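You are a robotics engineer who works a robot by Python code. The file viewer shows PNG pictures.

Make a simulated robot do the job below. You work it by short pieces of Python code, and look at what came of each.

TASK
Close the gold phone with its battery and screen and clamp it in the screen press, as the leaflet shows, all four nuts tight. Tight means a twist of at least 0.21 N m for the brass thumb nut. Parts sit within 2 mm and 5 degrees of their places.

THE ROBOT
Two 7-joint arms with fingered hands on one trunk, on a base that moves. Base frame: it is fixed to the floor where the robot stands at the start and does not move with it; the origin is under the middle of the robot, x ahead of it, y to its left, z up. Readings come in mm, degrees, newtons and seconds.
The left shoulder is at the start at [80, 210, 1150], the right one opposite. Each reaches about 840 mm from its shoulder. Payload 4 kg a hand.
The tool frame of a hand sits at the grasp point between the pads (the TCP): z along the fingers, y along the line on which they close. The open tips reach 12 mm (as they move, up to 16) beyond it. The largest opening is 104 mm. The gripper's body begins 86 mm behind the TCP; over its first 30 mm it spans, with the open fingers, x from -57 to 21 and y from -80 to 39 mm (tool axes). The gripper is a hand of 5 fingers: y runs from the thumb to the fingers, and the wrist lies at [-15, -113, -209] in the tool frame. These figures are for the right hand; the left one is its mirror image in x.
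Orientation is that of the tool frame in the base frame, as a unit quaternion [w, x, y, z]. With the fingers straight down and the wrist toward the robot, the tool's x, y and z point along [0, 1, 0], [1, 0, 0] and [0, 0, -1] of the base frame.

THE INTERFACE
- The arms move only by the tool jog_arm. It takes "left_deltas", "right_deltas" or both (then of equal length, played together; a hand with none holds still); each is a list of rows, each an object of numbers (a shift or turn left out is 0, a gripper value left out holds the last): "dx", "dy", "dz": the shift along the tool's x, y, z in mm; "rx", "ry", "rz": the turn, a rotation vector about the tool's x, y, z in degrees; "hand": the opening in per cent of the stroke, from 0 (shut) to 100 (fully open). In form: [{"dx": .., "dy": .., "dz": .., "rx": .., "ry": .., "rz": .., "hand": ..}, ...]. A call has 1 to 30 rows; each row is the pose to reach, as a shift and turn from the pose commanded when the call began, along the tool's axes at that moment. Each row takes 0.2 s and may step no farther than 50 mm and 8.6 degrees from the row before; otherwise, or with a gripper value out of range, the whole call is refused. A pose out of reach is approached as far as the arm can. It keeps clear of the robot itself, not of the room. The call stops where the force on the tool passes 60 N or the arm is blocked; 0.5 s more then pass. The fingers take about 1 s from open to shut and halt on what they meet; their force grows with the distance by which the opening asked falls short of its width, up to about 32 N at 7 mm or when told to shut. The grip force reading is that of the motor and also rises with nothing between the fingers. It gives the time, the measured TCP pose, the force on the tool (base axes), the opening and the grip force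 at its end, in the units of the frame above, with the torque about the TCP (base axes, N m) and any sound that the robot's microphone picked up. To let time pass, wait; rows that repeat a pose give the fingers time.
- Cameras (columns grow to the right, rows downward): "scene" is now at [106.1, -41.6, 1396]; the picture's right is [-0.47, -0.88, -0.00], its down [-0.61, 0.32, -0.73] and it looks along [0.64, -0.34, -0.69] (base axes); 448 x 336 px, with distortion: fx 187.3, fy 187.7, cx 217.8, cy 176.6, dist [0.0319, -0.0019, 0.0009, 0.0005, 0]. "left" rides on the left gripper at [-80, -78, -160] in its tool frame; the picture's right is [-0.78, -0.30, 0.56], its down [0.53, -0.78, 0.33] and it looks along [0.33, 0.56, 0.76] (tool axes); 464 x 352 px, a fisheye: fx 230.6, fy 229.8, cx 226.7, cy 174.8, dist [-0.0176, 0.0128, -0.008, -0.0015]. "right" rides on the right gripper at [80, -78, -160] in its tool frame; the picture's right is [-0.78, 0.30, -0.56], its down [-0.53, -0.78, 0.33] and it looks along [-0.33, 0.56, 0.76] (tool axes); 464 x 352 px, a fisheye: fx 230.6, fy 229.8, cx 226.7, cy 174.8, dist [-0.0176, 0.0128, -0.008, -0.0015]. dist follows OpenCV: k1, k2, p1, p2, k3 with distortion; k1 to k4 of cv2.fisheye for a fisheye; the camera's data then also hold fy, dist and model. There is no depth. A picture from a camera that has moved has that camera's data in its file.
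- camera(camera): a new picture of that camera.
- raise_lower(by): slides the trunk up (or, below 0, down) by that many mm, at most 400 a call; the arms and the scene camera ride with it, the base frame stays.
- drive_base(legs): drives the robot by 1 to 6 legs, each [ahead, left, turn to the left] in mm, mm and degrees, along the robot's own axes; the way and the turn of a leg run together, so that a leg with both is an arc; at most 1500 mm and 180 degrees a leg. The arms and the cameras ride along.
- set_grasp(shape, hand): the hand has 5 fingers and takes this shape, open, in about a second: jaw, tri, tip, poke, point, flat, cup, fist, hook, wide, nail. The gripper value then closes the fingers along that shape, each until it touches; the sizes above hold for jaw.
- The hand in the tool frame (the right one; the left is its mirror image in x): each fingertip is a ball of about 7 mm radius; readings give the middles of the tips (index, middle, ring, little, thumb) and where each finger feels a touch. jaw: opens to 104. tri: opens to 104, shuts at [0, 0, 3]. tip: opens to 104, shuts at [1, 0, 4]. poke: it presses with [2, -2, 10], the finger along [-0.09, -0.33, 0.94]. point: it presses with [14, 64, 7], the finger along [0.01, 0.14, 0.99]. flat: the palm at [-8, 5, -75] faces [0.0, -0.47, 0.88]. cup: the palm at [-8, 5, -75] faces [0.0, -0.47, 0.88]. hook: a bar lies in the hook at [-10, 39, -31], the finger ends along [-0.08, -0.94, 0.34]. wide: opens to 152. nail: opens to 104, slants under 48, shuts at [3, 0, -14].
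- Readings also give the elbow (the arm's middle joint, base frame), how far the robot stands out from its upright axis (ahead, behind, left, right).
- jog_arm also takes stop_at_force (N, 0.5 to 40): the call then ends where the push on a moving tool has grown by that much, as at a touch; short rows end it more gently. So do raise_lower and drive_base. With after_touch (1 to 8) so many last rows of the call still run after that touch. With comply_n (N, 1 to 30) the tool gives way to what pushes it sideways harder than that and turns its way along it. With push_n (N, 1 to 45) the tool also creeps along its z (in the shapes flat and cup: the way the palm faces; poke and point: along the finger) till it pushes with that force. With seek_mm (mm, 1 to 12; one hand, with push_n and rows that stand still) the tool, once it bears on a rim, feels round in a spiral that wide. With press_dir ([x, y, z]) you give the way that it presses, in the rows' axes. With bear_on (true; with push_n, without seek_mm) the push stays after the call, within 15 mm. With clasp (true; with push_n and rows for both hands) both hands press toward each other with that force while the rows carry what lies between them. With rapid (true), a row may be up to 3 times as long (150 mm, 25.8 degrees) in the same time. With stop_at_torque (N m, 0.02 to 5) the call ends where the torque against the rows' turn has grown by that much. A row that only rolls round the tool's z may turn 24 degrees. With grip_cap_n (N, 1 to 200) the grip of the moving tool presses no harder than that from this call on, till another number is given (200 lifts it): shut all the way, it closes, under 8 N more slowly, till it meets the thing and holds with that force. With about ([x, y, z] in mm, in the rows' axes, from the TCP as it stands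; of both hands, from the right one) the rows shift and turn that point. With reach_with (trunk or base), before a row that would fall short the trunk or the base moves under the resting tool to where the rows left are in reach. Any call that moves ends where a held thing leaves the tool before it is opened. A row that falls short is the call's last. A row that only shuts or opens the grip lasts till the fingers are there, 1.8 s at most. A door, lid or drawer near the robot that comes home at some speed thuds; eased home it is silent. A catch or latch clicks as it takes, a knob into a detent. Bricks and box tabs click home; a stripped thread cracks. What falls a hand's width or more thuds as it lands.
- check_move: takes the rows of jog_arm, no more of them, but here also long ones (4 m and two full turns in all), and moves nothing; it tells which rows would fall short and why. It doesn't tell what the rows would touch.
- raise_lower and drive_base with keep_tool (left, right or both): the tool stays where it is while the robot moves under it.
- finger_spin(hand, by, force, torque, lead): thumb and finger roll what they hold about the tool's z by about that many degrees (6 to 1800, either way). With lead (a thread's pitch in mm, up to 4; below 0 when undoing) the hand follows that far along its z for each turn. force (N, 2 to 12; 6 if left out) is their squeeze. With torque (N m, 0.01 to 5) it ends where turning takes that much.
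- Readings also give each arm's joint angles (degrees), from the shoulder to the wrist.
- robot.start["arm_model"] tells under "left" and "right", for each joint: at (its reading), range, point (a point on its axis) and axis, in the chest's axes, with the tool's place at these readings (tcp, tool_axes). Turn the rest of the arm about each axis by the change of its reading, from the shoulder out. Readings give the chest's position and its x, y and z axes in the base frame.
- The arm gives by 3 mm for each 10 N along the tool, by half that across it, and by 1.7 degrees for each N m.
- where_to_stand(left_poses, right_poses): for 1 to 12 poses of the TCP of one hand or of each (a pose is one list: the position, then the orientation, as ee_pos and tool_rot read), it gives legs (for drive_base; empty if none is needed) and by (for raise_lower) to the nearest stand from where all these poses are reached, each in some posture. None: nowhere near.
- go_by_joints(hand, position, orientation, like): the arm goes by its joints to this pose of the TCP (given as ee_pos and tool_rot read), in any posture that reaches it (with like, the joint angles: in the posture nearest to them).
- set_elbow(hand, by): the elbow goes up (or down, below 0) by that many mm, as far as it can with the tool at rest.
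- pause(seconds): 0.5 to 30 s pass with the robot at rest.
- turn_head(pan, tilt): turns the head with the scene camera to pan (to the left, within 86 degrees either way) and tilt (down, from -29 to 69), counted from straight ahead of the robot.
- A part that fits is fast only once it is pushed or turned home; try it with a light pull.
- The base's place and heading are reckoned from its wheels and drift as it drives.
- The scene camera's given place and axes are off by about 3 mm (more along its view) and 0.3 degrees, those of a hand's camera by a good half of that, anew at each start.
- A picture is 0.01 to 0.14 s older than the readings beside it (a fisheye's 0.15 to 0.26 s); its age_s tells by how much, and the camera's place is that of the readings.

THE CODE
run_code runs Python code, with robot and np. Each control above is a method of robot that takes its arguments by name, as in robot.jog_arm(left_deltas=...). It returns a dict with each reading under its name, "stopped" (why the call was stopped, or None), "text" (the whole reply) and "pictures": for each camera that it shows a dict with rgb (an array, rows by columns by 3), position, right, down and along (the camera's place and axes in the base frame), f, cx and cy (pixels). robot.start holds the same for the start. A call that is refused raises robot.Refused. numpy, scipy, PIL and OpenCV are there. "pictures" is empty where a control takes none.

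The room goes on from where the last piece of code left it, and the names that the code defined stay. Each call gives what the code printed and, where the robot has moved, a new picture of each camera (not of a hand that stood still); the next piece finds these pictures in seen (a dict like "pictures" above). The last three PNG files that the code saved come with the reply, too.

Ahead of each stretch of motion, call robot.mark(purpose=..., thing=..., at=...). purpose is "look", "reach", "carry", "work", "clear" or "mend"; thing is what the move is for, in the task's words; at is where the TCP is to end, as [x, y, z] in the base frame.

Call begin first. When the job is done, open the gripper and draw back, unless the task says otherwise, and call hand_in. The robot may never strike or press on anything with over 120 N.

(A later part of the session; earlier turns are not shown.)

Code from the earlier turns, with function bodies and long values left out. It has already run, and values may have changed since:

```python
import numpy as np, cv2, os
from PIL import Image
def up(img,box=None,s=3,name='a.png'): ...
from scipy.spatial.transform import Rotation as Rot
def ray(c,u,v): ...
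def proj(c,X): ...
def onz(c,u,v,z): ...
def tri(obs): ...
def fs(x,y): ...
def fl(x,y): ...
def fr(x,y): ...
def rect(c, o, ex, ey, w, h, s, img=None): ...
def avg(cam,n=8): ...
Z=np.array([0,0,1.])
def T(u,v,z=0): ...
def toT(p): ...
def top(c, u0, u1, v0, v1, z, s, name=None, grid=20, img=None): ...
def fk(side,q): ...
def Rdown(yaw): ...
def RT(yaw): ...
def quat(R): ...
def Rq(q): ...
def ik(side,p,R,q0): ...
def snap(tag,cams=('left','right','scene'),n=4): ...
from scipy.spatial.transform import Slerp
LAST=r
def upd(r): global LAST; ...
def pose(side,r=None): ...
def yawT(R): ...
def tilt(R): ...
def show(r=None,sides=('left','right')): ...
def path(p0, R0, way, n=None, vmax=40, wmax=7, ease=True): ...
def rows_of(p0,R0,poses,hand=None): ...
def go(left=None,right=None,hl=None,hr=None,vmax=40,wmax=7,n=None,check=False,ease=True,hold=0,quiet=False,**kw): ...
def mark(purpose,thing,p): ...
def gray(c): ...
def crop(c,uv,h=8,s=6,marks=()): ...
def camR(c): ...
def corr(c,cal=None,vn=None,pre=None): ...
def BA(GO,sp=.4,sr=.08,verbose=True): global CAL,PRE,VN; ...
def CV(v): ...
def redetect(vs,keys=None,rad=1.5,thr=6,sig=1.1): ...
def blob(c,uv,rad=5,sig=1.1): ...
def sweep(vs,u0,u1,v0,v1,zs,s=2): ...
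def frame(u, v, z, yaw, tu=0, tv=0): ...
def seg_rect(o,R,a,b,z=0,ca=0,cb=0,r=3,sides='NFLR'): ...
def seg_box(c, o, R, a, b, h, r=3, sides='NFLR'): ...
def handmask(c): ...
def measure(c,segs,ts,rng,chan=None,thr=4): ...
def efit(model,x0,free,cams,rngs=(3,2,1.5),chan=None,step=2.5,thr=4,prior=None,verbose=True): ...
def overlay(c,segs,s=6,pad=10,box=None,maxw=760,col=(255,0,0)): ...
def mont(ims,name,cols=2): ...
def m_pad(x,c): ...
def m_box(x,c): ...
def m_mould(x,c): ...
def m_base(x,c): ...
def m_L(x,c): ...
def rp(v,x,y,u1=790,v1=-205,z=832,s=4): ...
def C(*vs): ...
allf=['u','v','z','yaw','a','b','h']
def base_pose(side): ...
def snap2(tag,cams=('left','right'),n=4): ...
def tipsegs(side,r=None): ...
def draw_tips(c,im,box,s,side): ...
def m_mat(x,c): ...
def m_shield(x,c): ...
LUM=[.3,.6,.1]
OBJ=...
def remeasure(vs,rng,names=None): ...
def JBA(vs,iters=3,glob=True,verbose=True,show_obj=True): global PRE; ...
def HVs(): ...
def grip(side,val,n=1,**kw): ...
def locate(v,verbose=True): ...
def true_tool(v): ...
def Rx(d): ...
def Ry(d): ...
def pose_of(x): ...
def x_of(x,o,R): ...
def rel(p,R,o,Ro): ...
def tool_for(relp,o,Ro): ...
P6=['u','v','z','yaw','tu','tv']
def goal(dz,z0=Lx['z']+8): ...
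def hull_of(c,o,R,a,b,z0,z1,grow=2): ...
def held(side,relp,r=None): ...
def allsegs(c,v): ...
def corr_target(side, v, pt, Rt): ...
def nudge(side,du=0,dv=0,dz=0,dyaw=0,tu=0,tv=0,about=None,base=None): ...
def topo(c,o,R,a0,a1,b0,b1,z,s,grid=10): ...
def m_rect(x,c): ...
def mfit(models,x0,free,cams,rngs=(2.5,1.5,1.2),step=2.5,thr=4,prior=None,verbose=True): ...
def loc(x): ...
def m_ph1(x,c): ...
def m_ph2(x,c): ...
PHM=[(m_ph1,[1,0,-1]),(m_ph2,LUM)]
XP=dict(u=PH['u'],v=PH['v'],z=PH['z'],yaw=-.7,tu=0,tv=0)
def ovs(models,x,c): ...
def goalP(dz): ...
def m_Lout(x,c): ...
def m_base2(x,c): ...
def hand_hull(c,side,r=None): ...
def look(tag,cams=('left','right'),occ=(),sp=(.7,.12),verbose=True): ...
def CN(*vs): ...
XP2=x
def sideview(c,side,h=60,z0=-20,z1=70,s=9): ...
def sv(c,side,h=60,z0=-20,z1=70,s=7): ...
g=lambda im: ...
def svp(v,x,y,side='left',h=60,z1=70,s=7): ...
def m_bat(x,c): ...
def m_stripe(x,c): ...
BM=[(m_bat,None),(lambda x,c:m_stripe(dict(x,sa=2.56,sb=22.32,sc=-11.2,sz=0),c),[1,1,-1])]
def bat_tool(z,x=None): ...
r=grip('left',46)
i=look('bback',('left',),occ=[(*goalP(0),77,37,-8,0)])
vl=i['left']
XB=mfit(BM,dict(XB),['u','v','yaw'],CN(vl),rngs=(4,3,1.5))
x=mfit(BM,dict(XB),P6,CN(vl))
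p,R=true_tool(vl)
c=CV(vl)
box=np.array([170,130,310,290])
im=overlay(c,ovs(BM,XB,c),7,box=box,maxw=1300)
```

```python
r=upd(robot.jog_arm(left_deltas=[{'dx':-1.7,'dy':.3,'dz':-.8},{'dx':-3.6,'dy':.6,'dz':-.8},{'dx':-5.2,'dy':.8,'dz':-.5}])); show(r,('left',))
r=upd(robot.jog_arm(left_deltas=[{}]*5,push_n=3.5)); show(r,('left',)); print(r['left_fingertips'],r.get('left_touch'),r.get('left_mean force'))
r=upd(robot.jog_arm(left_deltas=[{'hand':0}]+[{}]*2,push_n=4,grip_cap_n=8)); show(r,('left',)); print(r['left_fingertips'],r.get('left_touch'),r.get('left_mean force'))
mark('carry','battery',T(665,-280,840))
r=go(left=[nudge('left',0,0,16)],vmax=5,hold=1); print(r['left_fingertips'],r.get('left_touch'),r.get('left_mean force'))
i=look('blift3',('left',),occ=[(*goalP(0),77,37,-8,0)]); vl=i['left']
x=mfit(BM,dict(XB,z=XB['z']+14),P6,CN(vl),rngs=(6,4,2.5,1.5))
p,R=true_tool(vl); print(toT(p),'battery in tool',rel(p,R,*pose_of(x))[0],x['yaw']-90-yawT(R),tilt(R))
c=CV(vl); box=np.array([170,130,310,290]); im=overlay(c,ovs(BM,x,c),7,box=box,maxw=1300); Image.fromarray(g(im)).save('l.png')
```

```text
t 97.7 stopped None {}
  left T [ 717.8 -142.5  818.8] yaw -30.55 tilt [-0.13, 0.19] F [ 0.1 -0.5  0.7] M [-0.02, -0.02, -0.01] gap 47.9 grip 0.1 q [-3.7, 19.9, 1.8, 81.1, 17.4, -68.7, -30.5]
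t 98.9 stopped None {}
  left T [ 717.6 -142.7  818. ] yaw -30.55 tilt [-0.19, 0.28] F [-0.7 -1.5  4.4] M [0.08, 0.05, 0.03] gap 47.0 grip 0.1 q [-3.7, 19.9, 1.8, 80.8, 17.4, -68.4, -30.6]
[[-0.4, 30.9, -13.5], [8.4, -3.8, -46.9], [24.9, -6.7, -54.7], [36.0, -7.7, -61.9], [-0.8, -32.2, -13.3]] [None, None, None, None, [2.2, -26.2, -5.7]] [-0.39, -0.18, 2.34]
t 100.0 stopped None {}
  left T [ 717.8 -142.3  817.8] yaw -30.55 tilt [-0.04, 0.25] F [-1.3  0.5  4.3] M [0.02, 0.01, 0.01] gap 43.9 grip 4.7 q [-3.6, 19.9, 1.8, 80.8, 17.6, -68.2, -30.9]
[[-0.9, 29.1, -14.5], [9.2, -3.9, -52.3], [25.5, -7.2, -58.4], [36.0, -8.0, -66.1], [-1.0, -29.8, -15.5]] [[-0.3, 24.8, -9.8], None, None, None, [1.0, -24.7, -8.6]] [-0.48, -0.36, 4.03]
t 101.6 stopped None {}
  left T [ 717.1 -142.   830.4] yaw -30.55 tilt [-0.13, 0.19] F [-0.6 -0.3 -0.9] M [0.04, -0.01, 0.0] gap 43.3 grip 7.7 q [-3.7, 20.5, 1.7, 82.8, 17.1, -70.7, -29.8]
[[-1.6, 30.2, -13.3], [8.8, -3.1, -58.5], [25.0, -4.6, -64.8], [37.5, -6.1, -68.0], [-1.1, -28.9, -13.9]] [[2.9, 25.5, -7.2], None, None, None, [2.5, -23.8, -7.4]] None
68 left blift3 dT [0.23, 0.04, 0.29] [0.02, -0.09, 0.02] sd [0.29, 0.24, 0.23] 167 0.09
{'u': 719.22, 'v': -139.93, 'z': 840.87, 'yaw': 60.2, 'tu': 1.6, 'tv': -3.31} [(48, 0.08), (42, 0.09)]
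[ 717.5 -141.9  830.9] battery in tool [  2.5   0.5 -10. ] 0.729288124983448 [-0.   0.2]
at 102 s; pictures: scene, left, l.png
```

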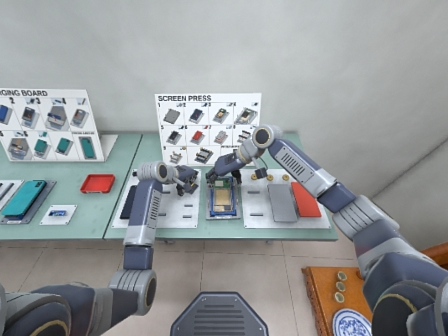

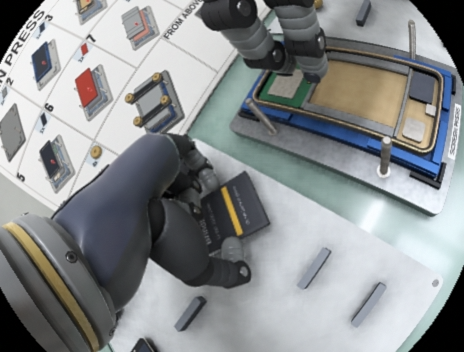

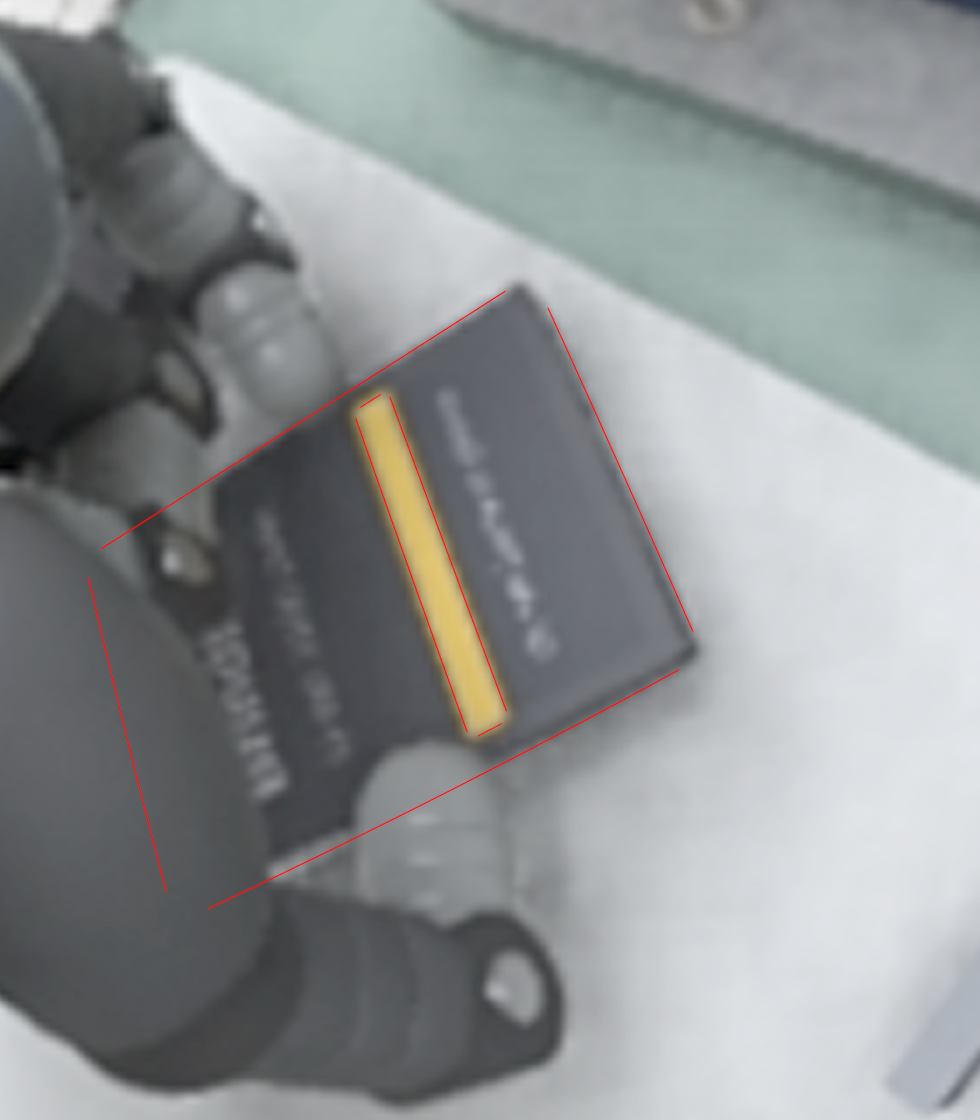

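```python
RELB=rel(p,R,*pose_of(dict(x,tu=.8)))
def goalB(dz):
    o,R=pose_of(dict(XP2,tu=0,tv=0)); return o+R@np.array([-11.6,0,dz]),R
pt,Rt=tool_for(RELB,*goalB(10)); print(toT(pt),yawT(Rt),tilt(Rt))
p0,R0=pose('left'); sl=Slerp([0,1],Rot.from_matrix([R0,Rt]))
WL=[(p0+T(-2,0,25),sl(.05).as_matrix()),(T(705,-160,884),sl(.3).as_matrix()),(pt+T(4,25,40),sl(.9).as_matrix()),(pt+28*Z,Rt),(pt,Rt)]
pr,Rr=pose('right')
N=len(path(p0,R0,WL,None,13,4)); print(N)
PLs=path(p0,R0,WL,N,13,4); PRs=path(pr,Rr,[(T(676,-330,930),RT(89)),(T(682,-462,945),RT(76))],9,30,5); PRs+=[PRs[-1]]*(N-len(PRs))
print([round(float(toT(a[0])[1]-toT(b[0])[1])) for a,b in zip(PLs,PRs)])
r=upd(robot.jog_arm(left_deltas=rows_of(p0,R0,PLs+[PLs[-1]]),right_deltas=rows_of(pr,Rr,PRs+[PRs[-1]]))); show(r); print(r.get('left_touch'))
o,Ro=held('left',RELB)
i=look('bcarry',occ=[(*goalP(0),77,37,-8,0),(o,Ro,35,25,-4,0)]); vl,vr=i['left'],i['right']
x=mfit(BM,x_of(XB,o,Ro),P6,CN(vl),rngs=(5,3,1.5))
x=mfit(BM,x,P6,CN(vl,vr),rngs=(2,1.5))
p,R=true_tool(vl); print(toT(p),'battery in tool',rel(p,R,*pose_of(x))[0],x['yaw']-90-yawT(R),tilt(R),'goal',toT(goalB(0)[0]),XP2['yaw'])
mont([overlay(CV(v),ovs(BM,x,CV(v))+ovs(PHM,XP2,CV(v)),7,pad=8,maxw=900) for v in (vl,vr)],'s.png')
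```

```text
[ 661.8 -279.9  850.5] -88.67855428276397 [-3.1 -0.8]
21
[155, 173, 196, 216, 236, 256, 273, 280, 276, 266, 255, 245, 234, 224, 213, 202, 191, 182, 182, 182, 182]
t 106.8 stopped None {}
  left T [ 662.1 -280.8  851.8] yaw -88.81 tilt [-3.13, -0.99] F [ 0.1  0.  -1. ] M [0.0, 0.03, 0.0] gap 43.4 grip 7.9 q [-9.6, 34.7, -7.1, 66.3, 40.9, -90.4, -68.0]
  right T [ 682.4 -462.1  944.4] yaw 75.88 tilt [0.12, 0.11] F [-0.3 -0.1  0.4] M [-0.04, 0.0, 0.01] gap 88.2 grip 0.0 q [49.3, 54.9, -62.8, 80.2, 80.5, -85.3, -56.4]
[[2.4, 26.1, -6.1], None, None, None, [1.9, -23.5, -6.9]]
69 left bcarry dT [0.78, -1.41, 0.4] [0.08, -0.06, 0.02] sd [0.21, 0.11, 0.2] 303 0.11
70 right bcarry dT [-0.48, 0.87, 0.33] [-0.1, 0.03, -0.03] sd [0.35, 0.26, 0.21] 224 0.08
{'u': 665.15, 'v': -281.21, 'z': 863.13, 'yaw': 2.66, 'tu': 2.69, 'tv': 0.91} [(46, 0.12), (40, 0.07)]
{'u': 665.45, 'v': -281.66, 'z': 862.51, 'yaw': 2.53, 'tu': 2.29, 'tv': 0.38} [(45, 0.17), (39, 0.09), (13, 0.16), (2, 0.11)]
[ 663.1 -281.9  852.1] battery in tool [  1.8  -0.1 -10.5] 1.3196869705340362 [-3.1 -0.9] goal [ 664.9 -280.2  850.3] 2.058097467967193
at 107 s; pictures: scene, right, left, s.png
```

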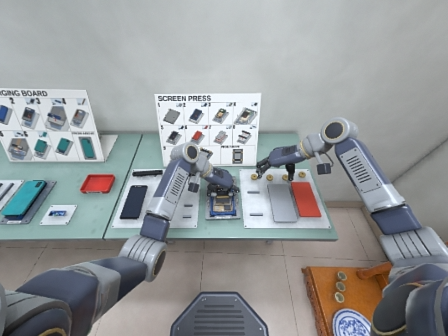

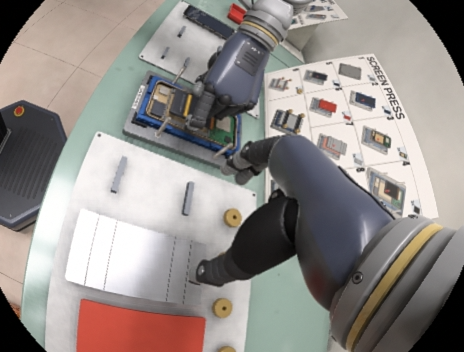

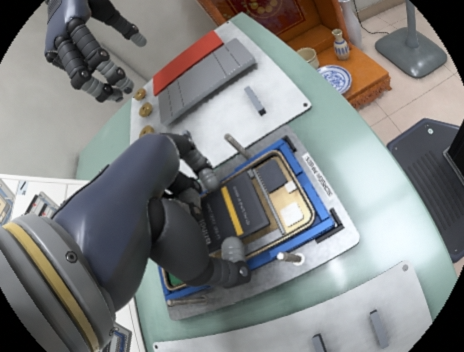

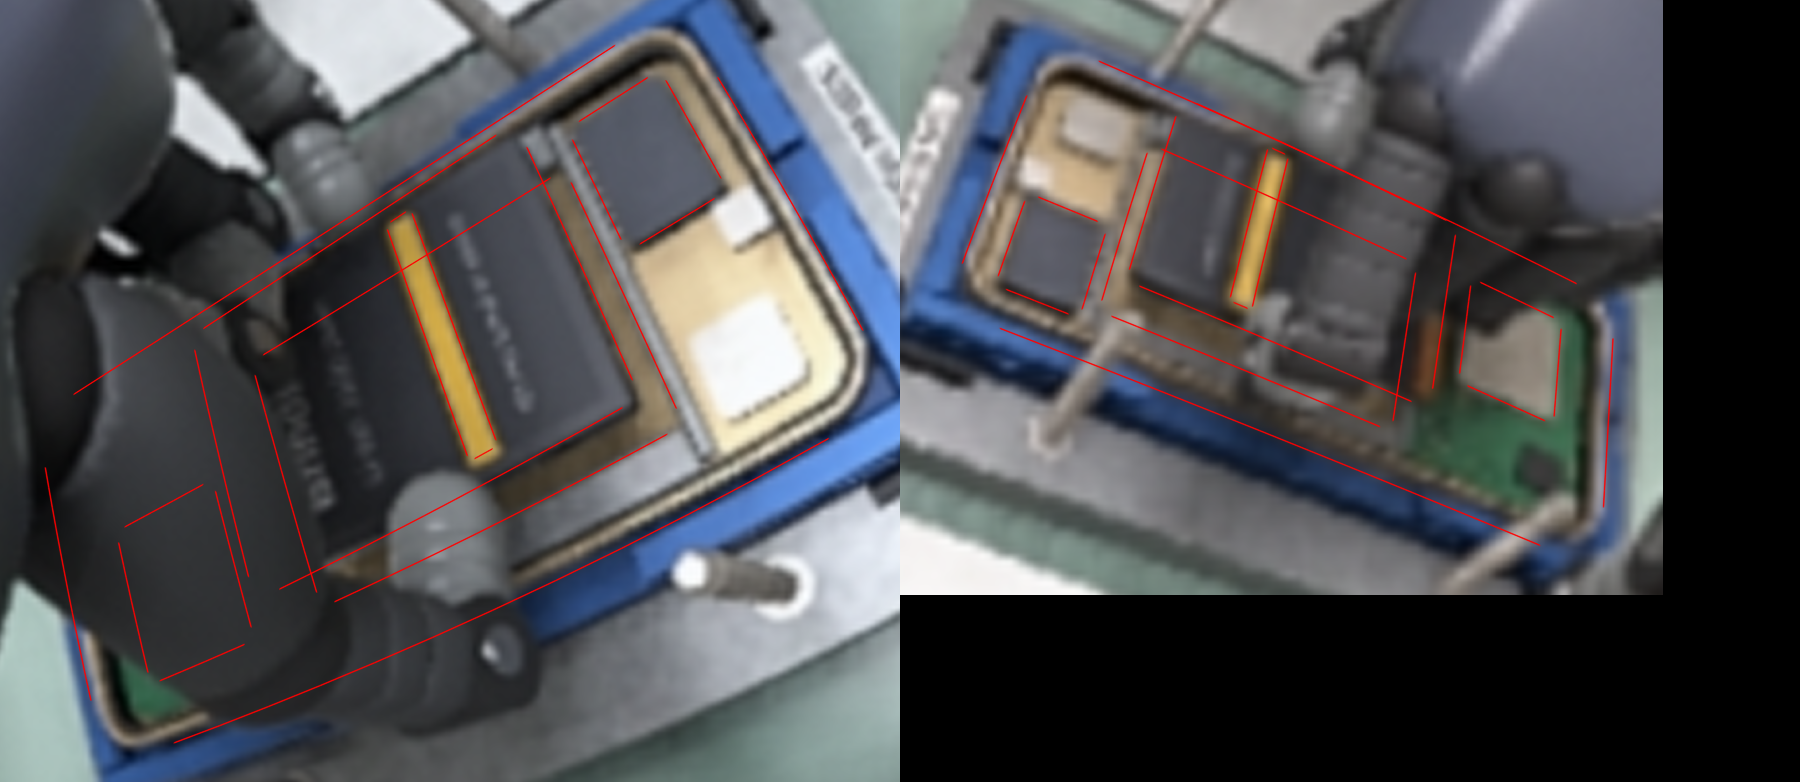

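```python
def m_bay(x,c):
    o,R=frame(x['u'],x['v'],x['z'],x['yaw']); e=R.T@(c['position']-o); a,b=x['a'],x['b']; out=[]
    for s in 'NFLR':
        occl={'N':e[0]<-a,'F':e[0]>a,'L':e[1]>b,'R':e[1]<-b}[s]
        out+=seg_rect(o,R,a,b,0 if occl else -x['h'],r=3,sides=s)
    return out
for v in (47,60,62,63,64,65,68): print(v,toT(CV(v)['position']),end='; ')
print()
BY0=efit(m_bay,dict(u=634.2,v=-406.5,z=837.5,yaw=-.7,a=35.8,b=25.8,h=2),allf,C(6,7,9,10,18,37,34,26,30,12),rngs=(1.5,1.2,1),chan=[1,0,-1],thr=3)
BY1=efit(m_bay,dict(BY0,u=664.9,v=-280.2,z=BY0['z']+8.4,yaw=2.1),['u','v','z','yaw'],C(48,50,52,55,59,61)+[dict(c,extra=[]) for c in C(47,60,63,65,68)],rngs=(1.5,1.2,1),chan=[1,0,-1],thr=3)
XP3=mfit(PHM,XP2,['u','v','z','yaw'],[dict(c,extra=[]) for c in C(47,48,60,63,68,69,70)])
o,R=pose_of(dict(XP3,tu=0,tv=0)); print('bay in phone',R.T@(T(BY1['u'],BY1['v'],BY1['z'])-o), (lambda o,R:R.T@(T(BY0['u'],BY0['v'],BY0['z'])-o))(*pose_of(XP)))
Image.fromarray(np.hstack([topo(CV(v),*frame(BY1['u'],BY1['v'],BY1['z'],BY1['yaw']),-45,45,-40,40,0,7) for v in (47,48,68)])).save('s.png')
```

```text
47 [ 573.  -167.3 1093.1]; 60 [ 611.2 -164.  1025.9]; 62 [ 614.  -167.   982.4]; 63 [ 611.  -167.3  977.1]; 64 [ 612.8 -168.7  976.4]; 65 [ 612.3 -168.   983.6]; 68 [ 610.3 -173.2  989.4]; 
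{'u': 634.4, 'v': -406.36, 'z': 837.68, 'yaw': -0.59, 'a': 35.68, 'b': 26.08, 'h': 2.75}
   per view n, med|r|: [(3, 0.92), (30, 0.25), (51, 0.07), (41, 0.14), (52, 0.16), (74, 0.21), (58, 0.06), (59, 0.07), (64, 0.09), (4, 0.05)]
{'u': 665.05, 'v': -280.38, 'z': 846.21, 'yaw': 2.3, 'a': 35.68, 'b': 26.08, 'h': 2.75}
   per view n, med|r|: [0, 0, 0, 0, 0, 0, (58, 0.15), (73, 0.13), (101, 0.12), (94, 0.1), (91, 0.14)]
{'u': 676.41, 'v': -279.93, 'z': 850.12, 'yaw': 2.28, 'tu': 0.34, 'tv': -0.36} [(152, 0.31), (25, 0.83), (161, 0.33), (35, 0.36), (183, 0.38), (44, 0.27), (228, 0.33), (55, 0.2), (224, 0.28), (49, 0.24), (114, 0.38), (8, 0.45), (67, 0.47), (28, 0.32)]
bay in phone [-11.4  -0.   -3.9] [-11.4  -0.   -4.2]
at 107 s; pictures: s.png
```

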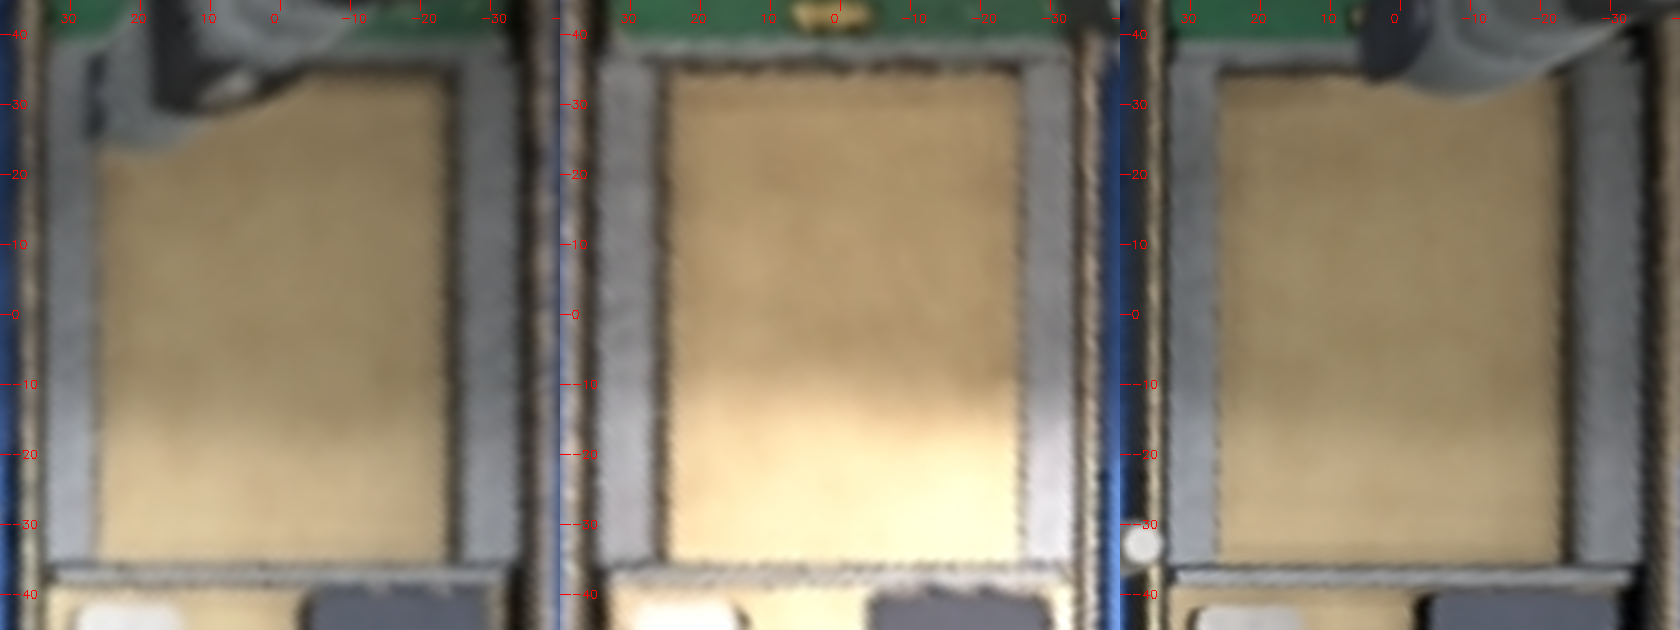

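```python
OBJ['ph2']=dict(m=m_ph2,x=dict(XP3,tu=0,tv=0),f=['u','v','z','yaw'],ch=LUM,v0=47,v1=10**6,step=2.5)
GB_=(665.05,-280.35,2.28)
ob=pose_of(x)[0]
r=go(left=[nudge('left',GB_[0]-665.45,GB_[1]+281.65,-8,-.28,about=ob)],vmax=3,stop_at_force=2.5,hold=2); print(r.get('left_touch'))
p,R=true_tool(vl); RELB=rel(p,R,*pose_of(x))
o,Ro=held('left',RELB)
i=look('blow',occ=[(*goalP(0),77,37,-8,0),(o,Ro,35,25,-4,0)]); vl,vr=i['left'],i['right']
x=mfit(BM,x_of(XB,o,Ro),P6,CN(vl),rngs=(3,2,1.5))
x=mfit(BM,x,P6,CN(vl)+[dict(CV(vr),extra=[])],rngs=(1.5,1.2))
p,R=true_tool(vl); print(toT(p),'battery in tool',rel(p,R,*pose_of(x))[0],tilt(R))
def bayseg(col=(0,255,0)): return [s+(0,col) for s in seg_rect(*frame(GB_[0],GB_[1],846.2,GB_[2]),35.7,26,r=0)]
mont([overlay(CV(v),ovs(BM,x,CV(v))+bayseg(),12,pad=12,maxw=900) for v in (vl,vr)],'s.png')
```

```text
t 108.4 stopped None {}
  left T [ 662.3 -278.2  843.6] yaw -88.81 tilt [-3.13, -0.99] F [-0.1 -0.3  0.5] M [-0.02, 0.03, -0.01] gap 42.7 grip 8.2 q [-9.4, 34.0, -7.1, 65.6, 40.9, -89.5, -69.0]
[[3.3, 25.1, -8.3], None, None, None, [2.5, -25.6, -5.7]]
71 left blow dT [-1.08, -0.5, 0.62] [0.02, 0.07, -0.0] sd [0.2, 0.1, 0.19] 289 0.1
72 right blow dT [-0.48, 0.87, 0.38] [-0.1, 0.03, -0.03] sd [0.36, 0.27, 0.21] 229 0.08
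{'u': 665.16, 'v': -277.25, 'z': 854.3, 'yaw': 0.96, 'tu': -0.5, 'tv': -0.46} [(46, 0.07), (42, 0.12)]
{'u': 664.97, 'v': -276.97, 'z': 854.85, 'yaw': 1.05, 'tu': -0.01, 'tv': -0.27} [(47, 0.09), (42, 0.11), (29, 0.36), (18, 0.09)]
[ 661.  -278.7  844.1] battery in tool [  3.4  -1.5 -11. ] [-3.2 -1. ]
at 108 s; pictures: scene, left, s.png
```

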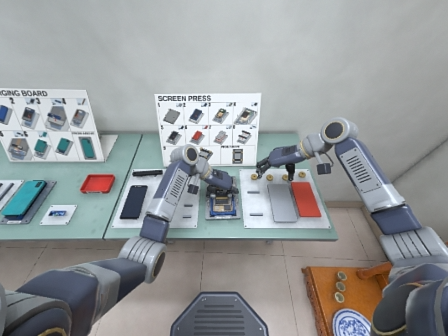

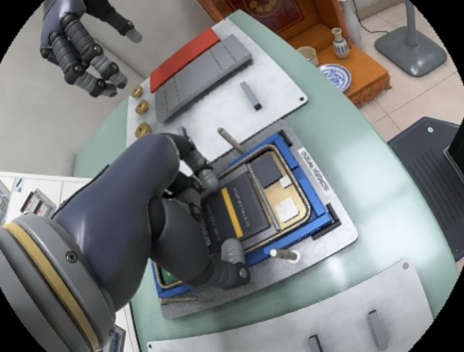

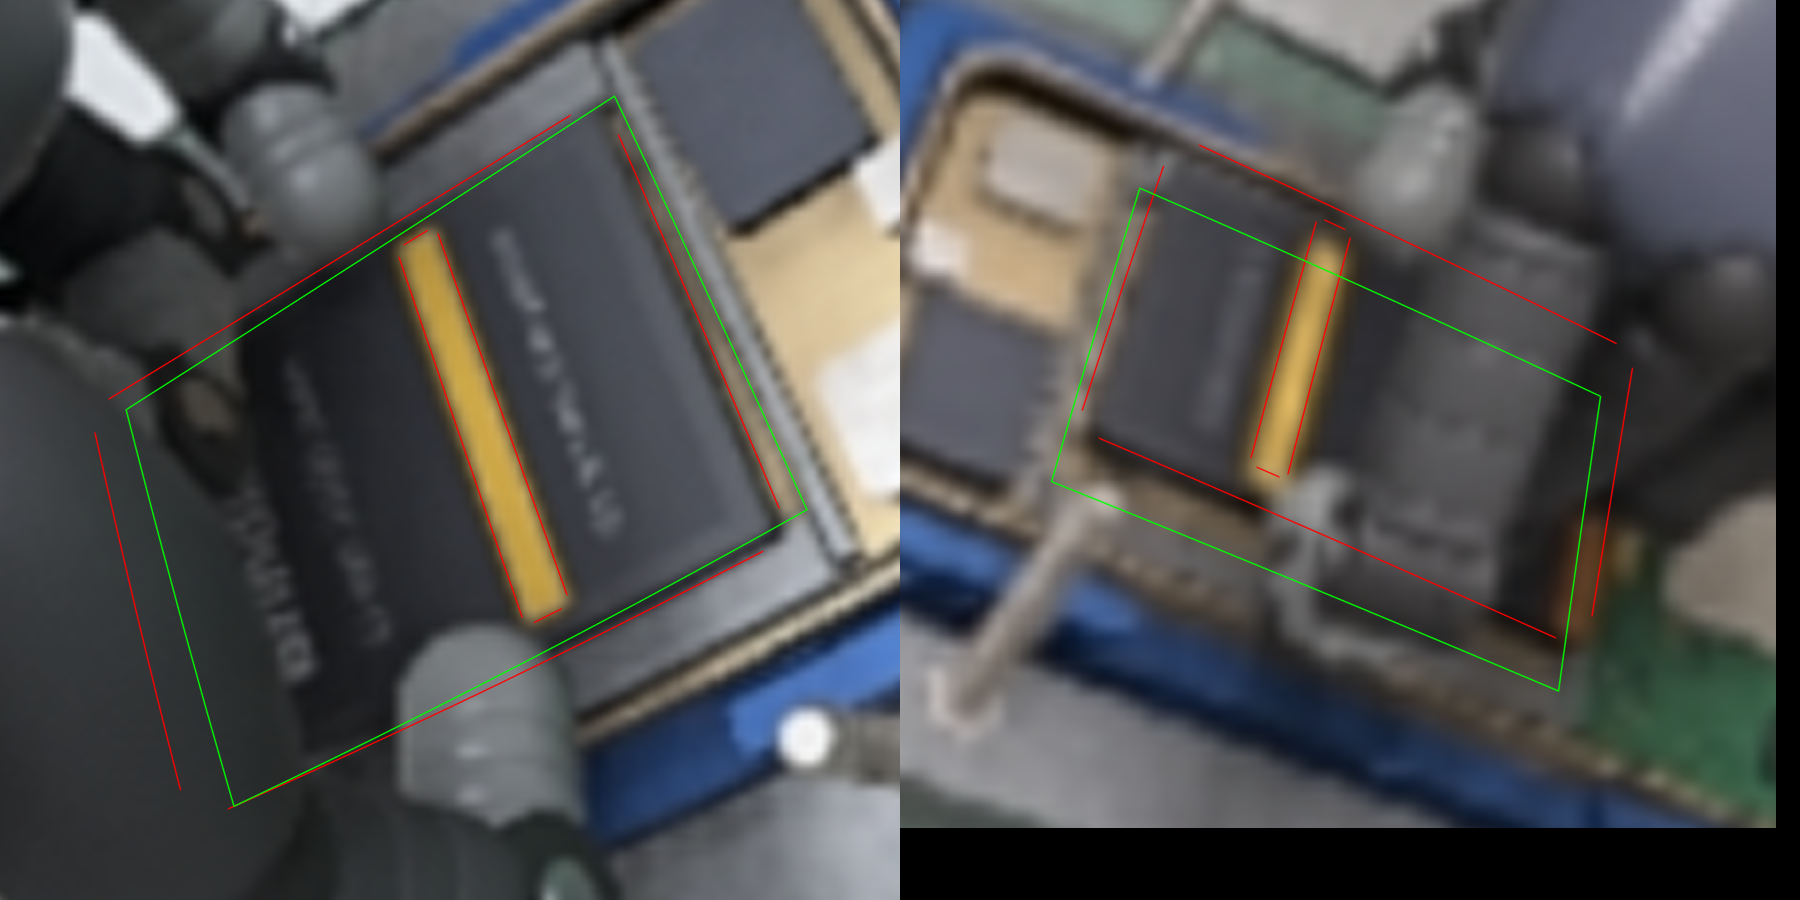

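```python
def m_st(x,c):
    o,R=pose_of(x); return seg_rect(o,R,2.56,22.32,0,-11.2,0,r=1)
def m_st_end(x,c):
    o,R=pose_of(x); return seg_rect(o,R,2.56,22.32,0,-11.2,0,r=1,sides='LR')*4
BM=[(m_bat,None),(m_st,[1,1,-1]),(m_st_end,[1,1,-1])]
def m_bat_r(x,c):
    o,R=pose_of(x); P=lambda a,b,z:o+R@np.array([a,b,z])
    if c['cam']=='left': return seg_box(c,o,R,35.15,25.25,3.3,r=3)
    return [(P(-33,-25.25,-3.3),P(-14,-25.25,-3.3)),(P(-35.15,-22,-3.3),P(-35.15,15,-3.3))]
BM[0]=(m_bat_r,None)
cs=CN(vl)+[dict(CV(vr),extra=[])]
x=mfit(BM,dict(x,z=x['z']-1.5,v=x['v']-.8,u=x['u']+.7),P6,cs,rngs=(2.5,2,1.5),step=1.5)
p,R=true_tool(vl); print(toT(p),'battery in tool',rel(p,R,*pose_of(x))[0],tilt(R)); print(LAST['left_fingertips'])
mont([overlay(CV(v),ovs(BM,x,CV(v))+bayseg(),12,pad=12,maxw=900) for v in (vl,vr)],'s.png')
```

```text
{'u': 665.84, 'v': -278.15, 'z': 852.75, 'yaw': 0.74, 'tu': -1.65, 'tv': -1.34} [(82, 0.2), (68, 0.1), (16, 0.1), (17, 0.14), (30, 0.06), (16, 0.09)]
[ 661.  -278.7  844.1] battery in tool [ 4.3 -0.3 -8.9] [-3.2 -1. ]
[[-2.4, 29.2, -14.3], [8.8, -3.1, -58.5], [25.0, -4.6, -64.8], [37.2, -6.1, -69.5], [-1.2, -29.7, -14.5]]
at 108 s; pictures: s.png
```

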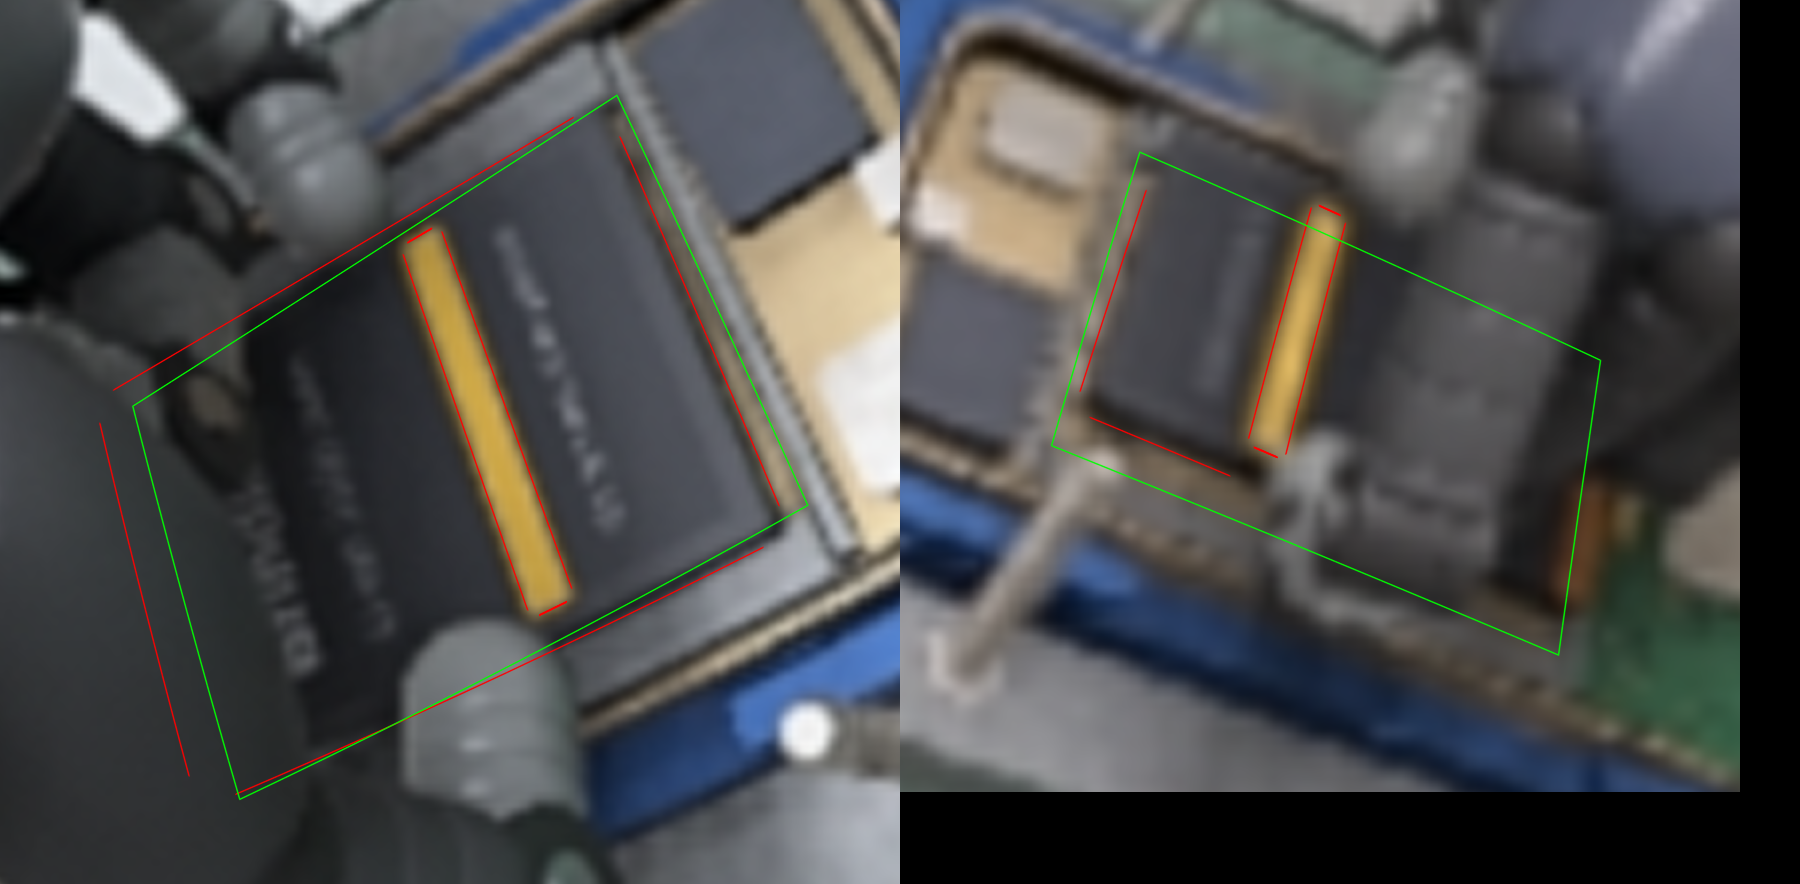

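```python
def meas_bat(tag,x):
    global vl,vr,RELB
    p,R=true_tool(vl); RELB=rel(p,R,*pose_of(x)); o,Ro=held('left',RELB)
    i=look(tag,occ=[(*goalP(0),70,30,-8,0),(o,Ro,35,25,-4,0)]); vl,vr=i['left'],i['right']
    p,R=true_tool(vl); x0=x_of(XB,p+R@RELB[0],R@RELB[1])
    cs=CN(vl)+[dict(CV(vr),extra=[])]
    x=mfit(BM,x0,P6,cs,rngs=(3,2.5,2,1.5),step=1.5)
    print(toT(p),'battery in tool',rel(p,R,*pose_of(x))[0],tilt(R),'err',round(x['u']-GB_[0],2),round(x['v']-GB_[1],2),round(x['yaw']-GB_[2],2))
    mont([overlay(CV(v),ovs(BM,x,CV(v))+bayseg(),12,pad=12,maxw=900) for v in (vl,vr)],'s.png')
    return x
r=go(left=[nudge('left',-.7,-2.0,-1,1.5,about=pose_of(x)[0])],vmax=1,wmax=.6,hold=3); print(r.get('left_touch'),r.get('left_mean force'))
x=meas_bat('blow2',x)
```

```text
t 110.1 stopped None {}
  left T [ 660.7 -281.4  842.2] yaw -87.33 tilt [-3.25, -0.81] F [-0.  -0.5  0.3] M [-0.01, 0.02, 0.0] gap 42.7 grip 8.1 q [-9.7, 33.5, -7.0, 66.3, 40.4, -88.8, -67.5]
[[3.3, 24.1, -8.2], None, None, None, [3.1, -25.2, -5.8]] [0.17, 0.06, -0.3]
73 left blow2 dT [-0.53, -0.89, 0.84] [0.05, 0.04, -0.01] sd [0.19, 0.11, 0.23] 243 0.09
74 right blow2 dT [-0.49, 0.85, 0.34] [-0.1, 0.03, -0.03] sd [0.35, 0.27, 0.21] 228 0.08
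{'u': 664.84, 'v': -279.93, 'z': 852.01, 'yaw': 1.81, 'tu': -1.4, 'tv': -1.71} [(59, 0.39), (68, 0.1), (16, 0.18), (19, 0.18), (30, 0.06), (16, 0.06)]
[ 660.1 -282.2  842.9] battery in tool [ 4.3 -2.  -9.4] [-3.3 -0.8] err -0.21 0.42 -0.47
at 110 s; pictures: scene, s.png
```

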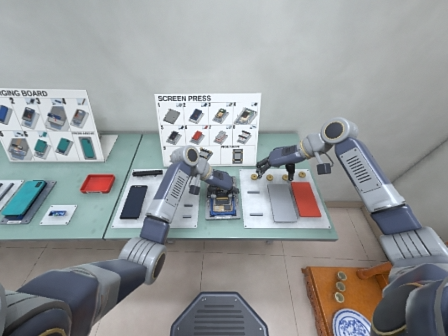

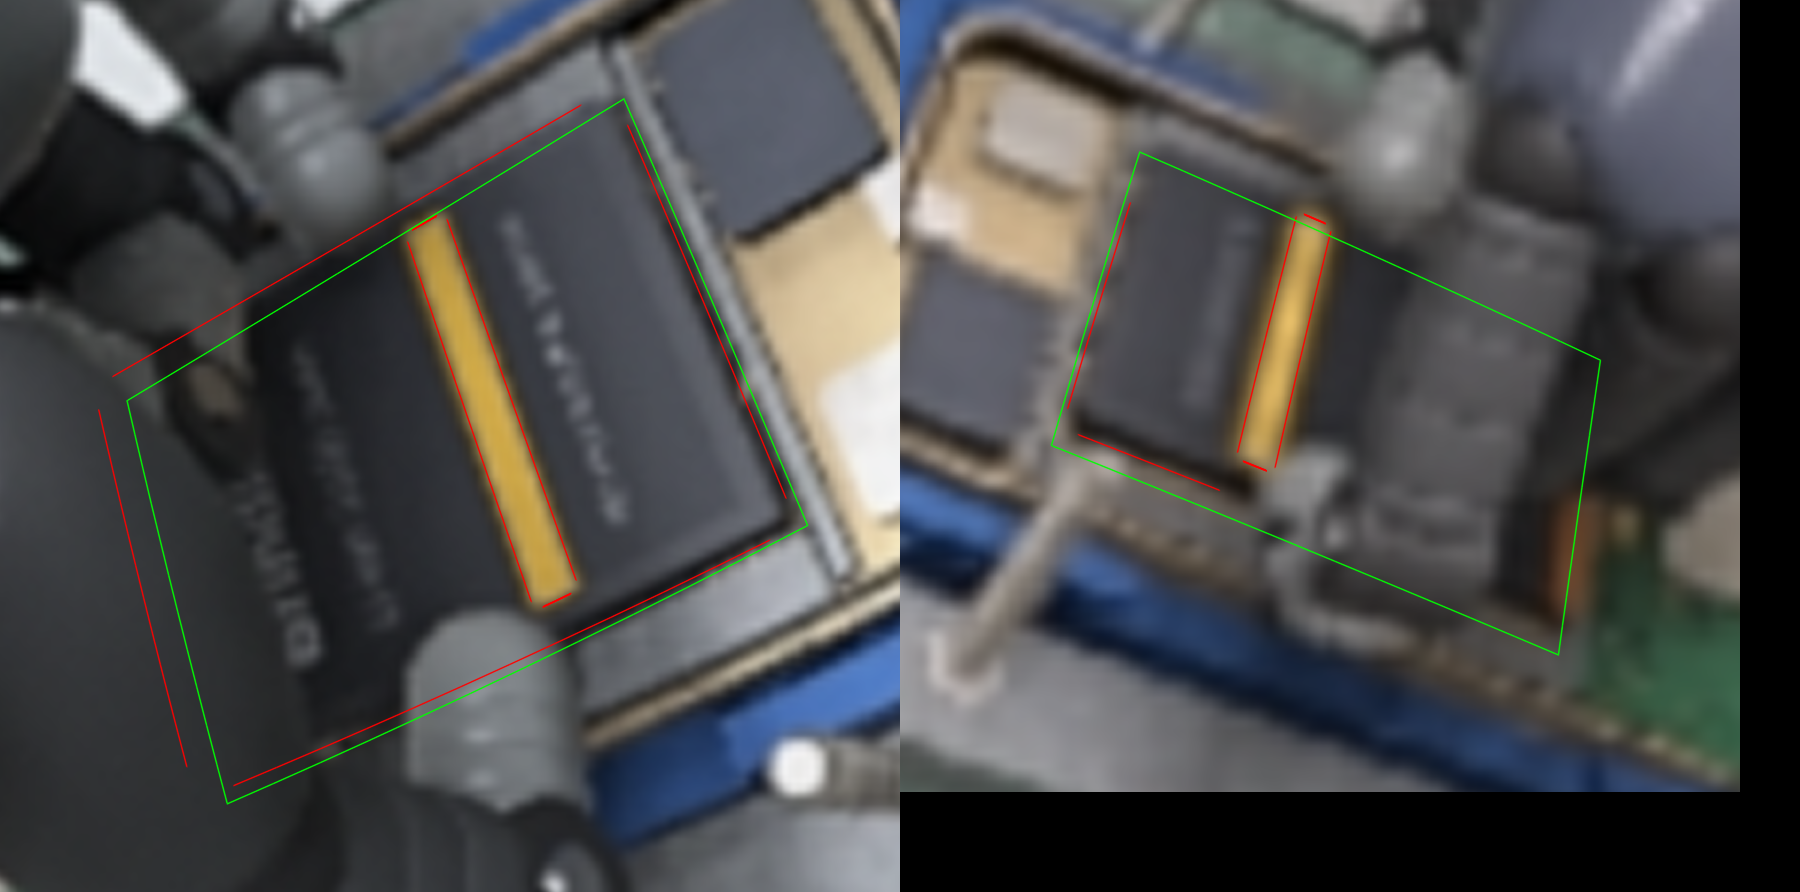

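```python
ob=pose_of(x)[0]
r=go(left=[nudge('left',.2,-.3,-1,.4,about=ob),nudge('left',.2,-.3,-5,.4,about=ob)],vmax=1,stop_at_force=2); print(r.get('left_touch'))
x=meas_bat('bdown2',x)
```

```text
t 111.7 stopped stopped in row 5 (left hand): the force on the tool changed by as much as was asked; the commanded pose now lies on the row's line, as far along as the tool got {}
  left T [ 661.7 -281.8  841.8] yaw -87.33 tilt [-3.26, -0.7] F [ 1.2 -0.7 -0.5] M [0.0, -0.04, -0.01] gap 43.1 grip 7.9 q [-9.8, 33.6, -7.1, 65.9, 40.3, -88.6, -67.6]
[[3.1, 24.4, -8.4], None, None, None, [1.8, -25.7, -6.1]]
75 left bdown2 dT [-0.76, -0.19, 0.5] [0.08, -0.03, -0.02] sd [0.2, 0.1, 0.22] 235 0.09
76 right bdown2 dT [-0.41, 0.87, 0.27] [-0.1, 0.02, -0.03] sd [0.35, 0.26, 0.21] 231 0.08
{'u': 665.29, 'v': -280.84, 'z': 850.66, 'yaw': 2.58, 'tu': -1.02, 'tv': -0.42} [(44, 0.1), (68, 0.08), (16, 0.09), (20, 0.28), (30, 0.1), (16, 0.07)]
[ 661.  -281.7  842.2] battery in tool [ 3.9 -0.6 -8.7] [-3.3 -0.6] err 0.24 -0.49 0.3
at 112 s; pictures: scene, s.png
```

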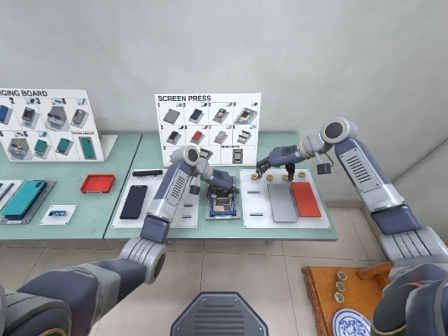

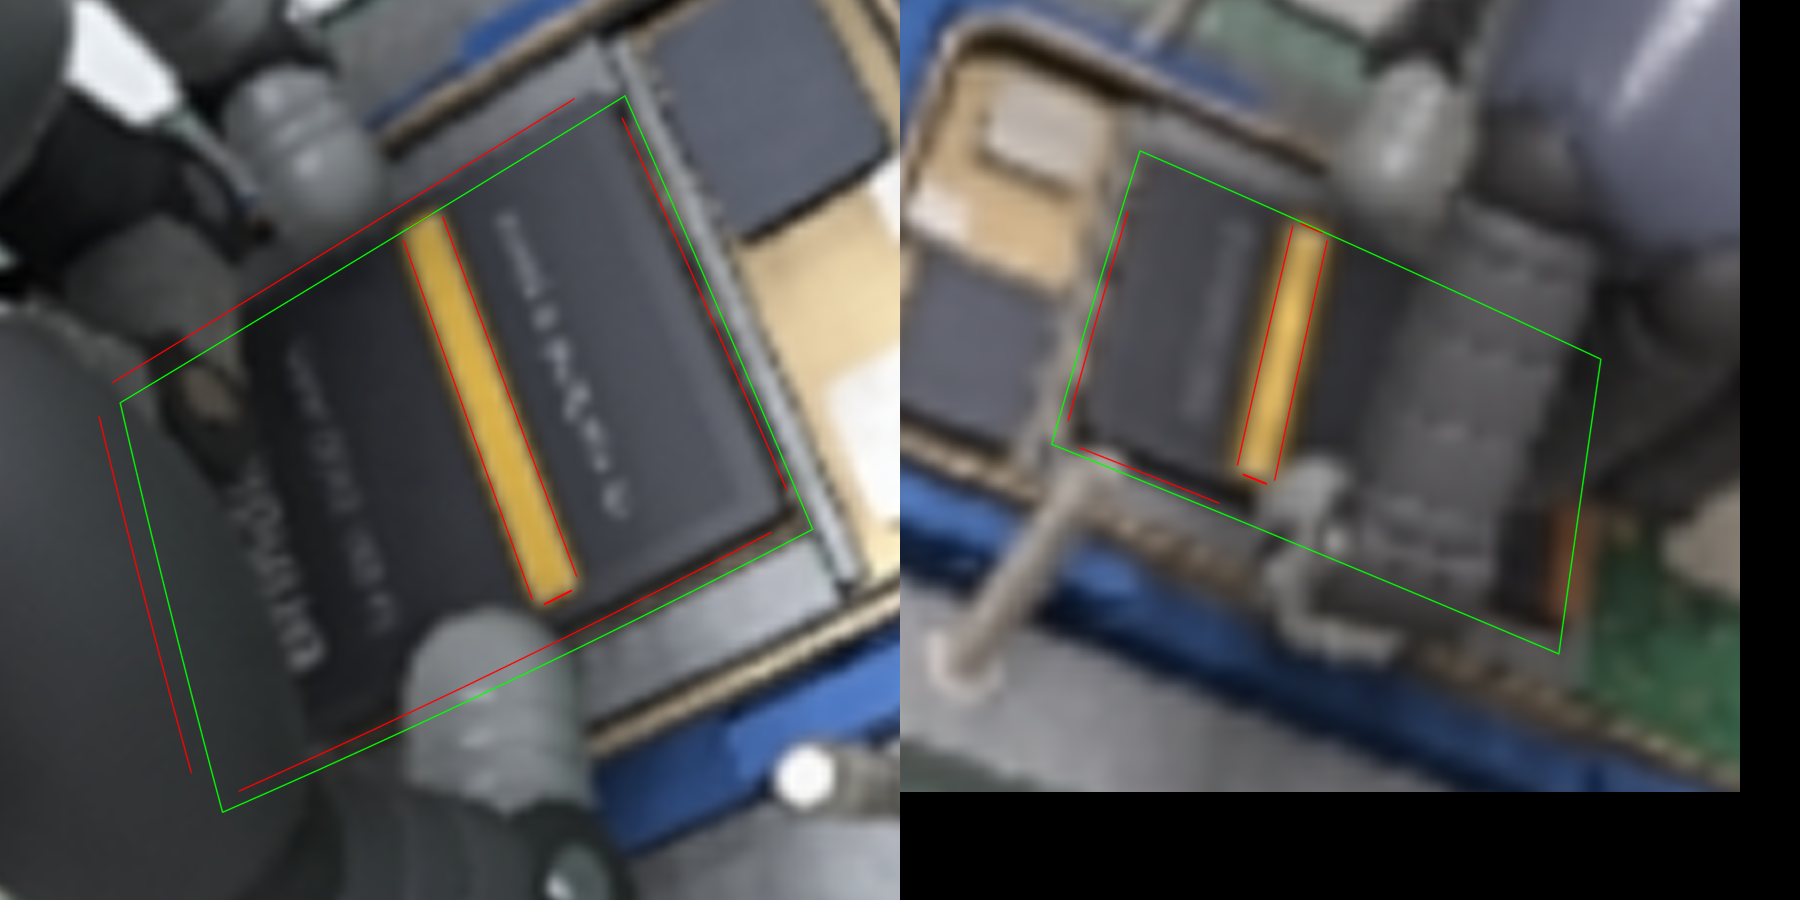

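```python
r=upd(robot.jog_arm(left_deltas=[{'dy':-.3}]*5,push_n=1.5)); show(r,('left',)); print(r.get('left_touch'),r.get('left_mean force'))
x=meas_bat('bdown3',x)
```

```text
t 112.8 stopped None {}
  left T [ 661.7 -281.7  841.6] yaw -87.33 tilt [-3.26, -0.7] F [-1.2 -0.3  1.5] M [0.06, 0.04, -0.03] gap 43.1 grip 8.0 q [-9.8, 33.7, -7.1, 65.9, 40.3, -88.5, -67.6]
[[2.9, 24.2, -7.8], None, None, None, [1.4, -26.9, -6.5]] [0.03, -0.55, 1.18]
77 left bdown3 dT [-0.92, -0.04, 0.54] [0.05, -0.03, -0.0] sd [0.2, 0.1, 0.23] 236 0.09
78 right bdown3 dT [-0.48, 0.81, 0.31] [-0.11, 0.03, -0.03] sd [0.36, 0.26, 0.21] 224 0.09
{'u': 665.21, 'v': -280.75, 'z': 850.63, 'yaw': 2.75, 'tu': -0.77, 'tv': -0.44} [(44, 0.17), (68, 0.09), (16, 0.17), (20, 0.3), (30, 0.09), (16, 0.08)]
[ 660.8 -281.5  842.1] battery in tool [ 3.9 -0.5 -8.8] [-3.2 -0.6] err 0.16 -0.4 0.47
at 113 s; pictures: scene, s.png
```

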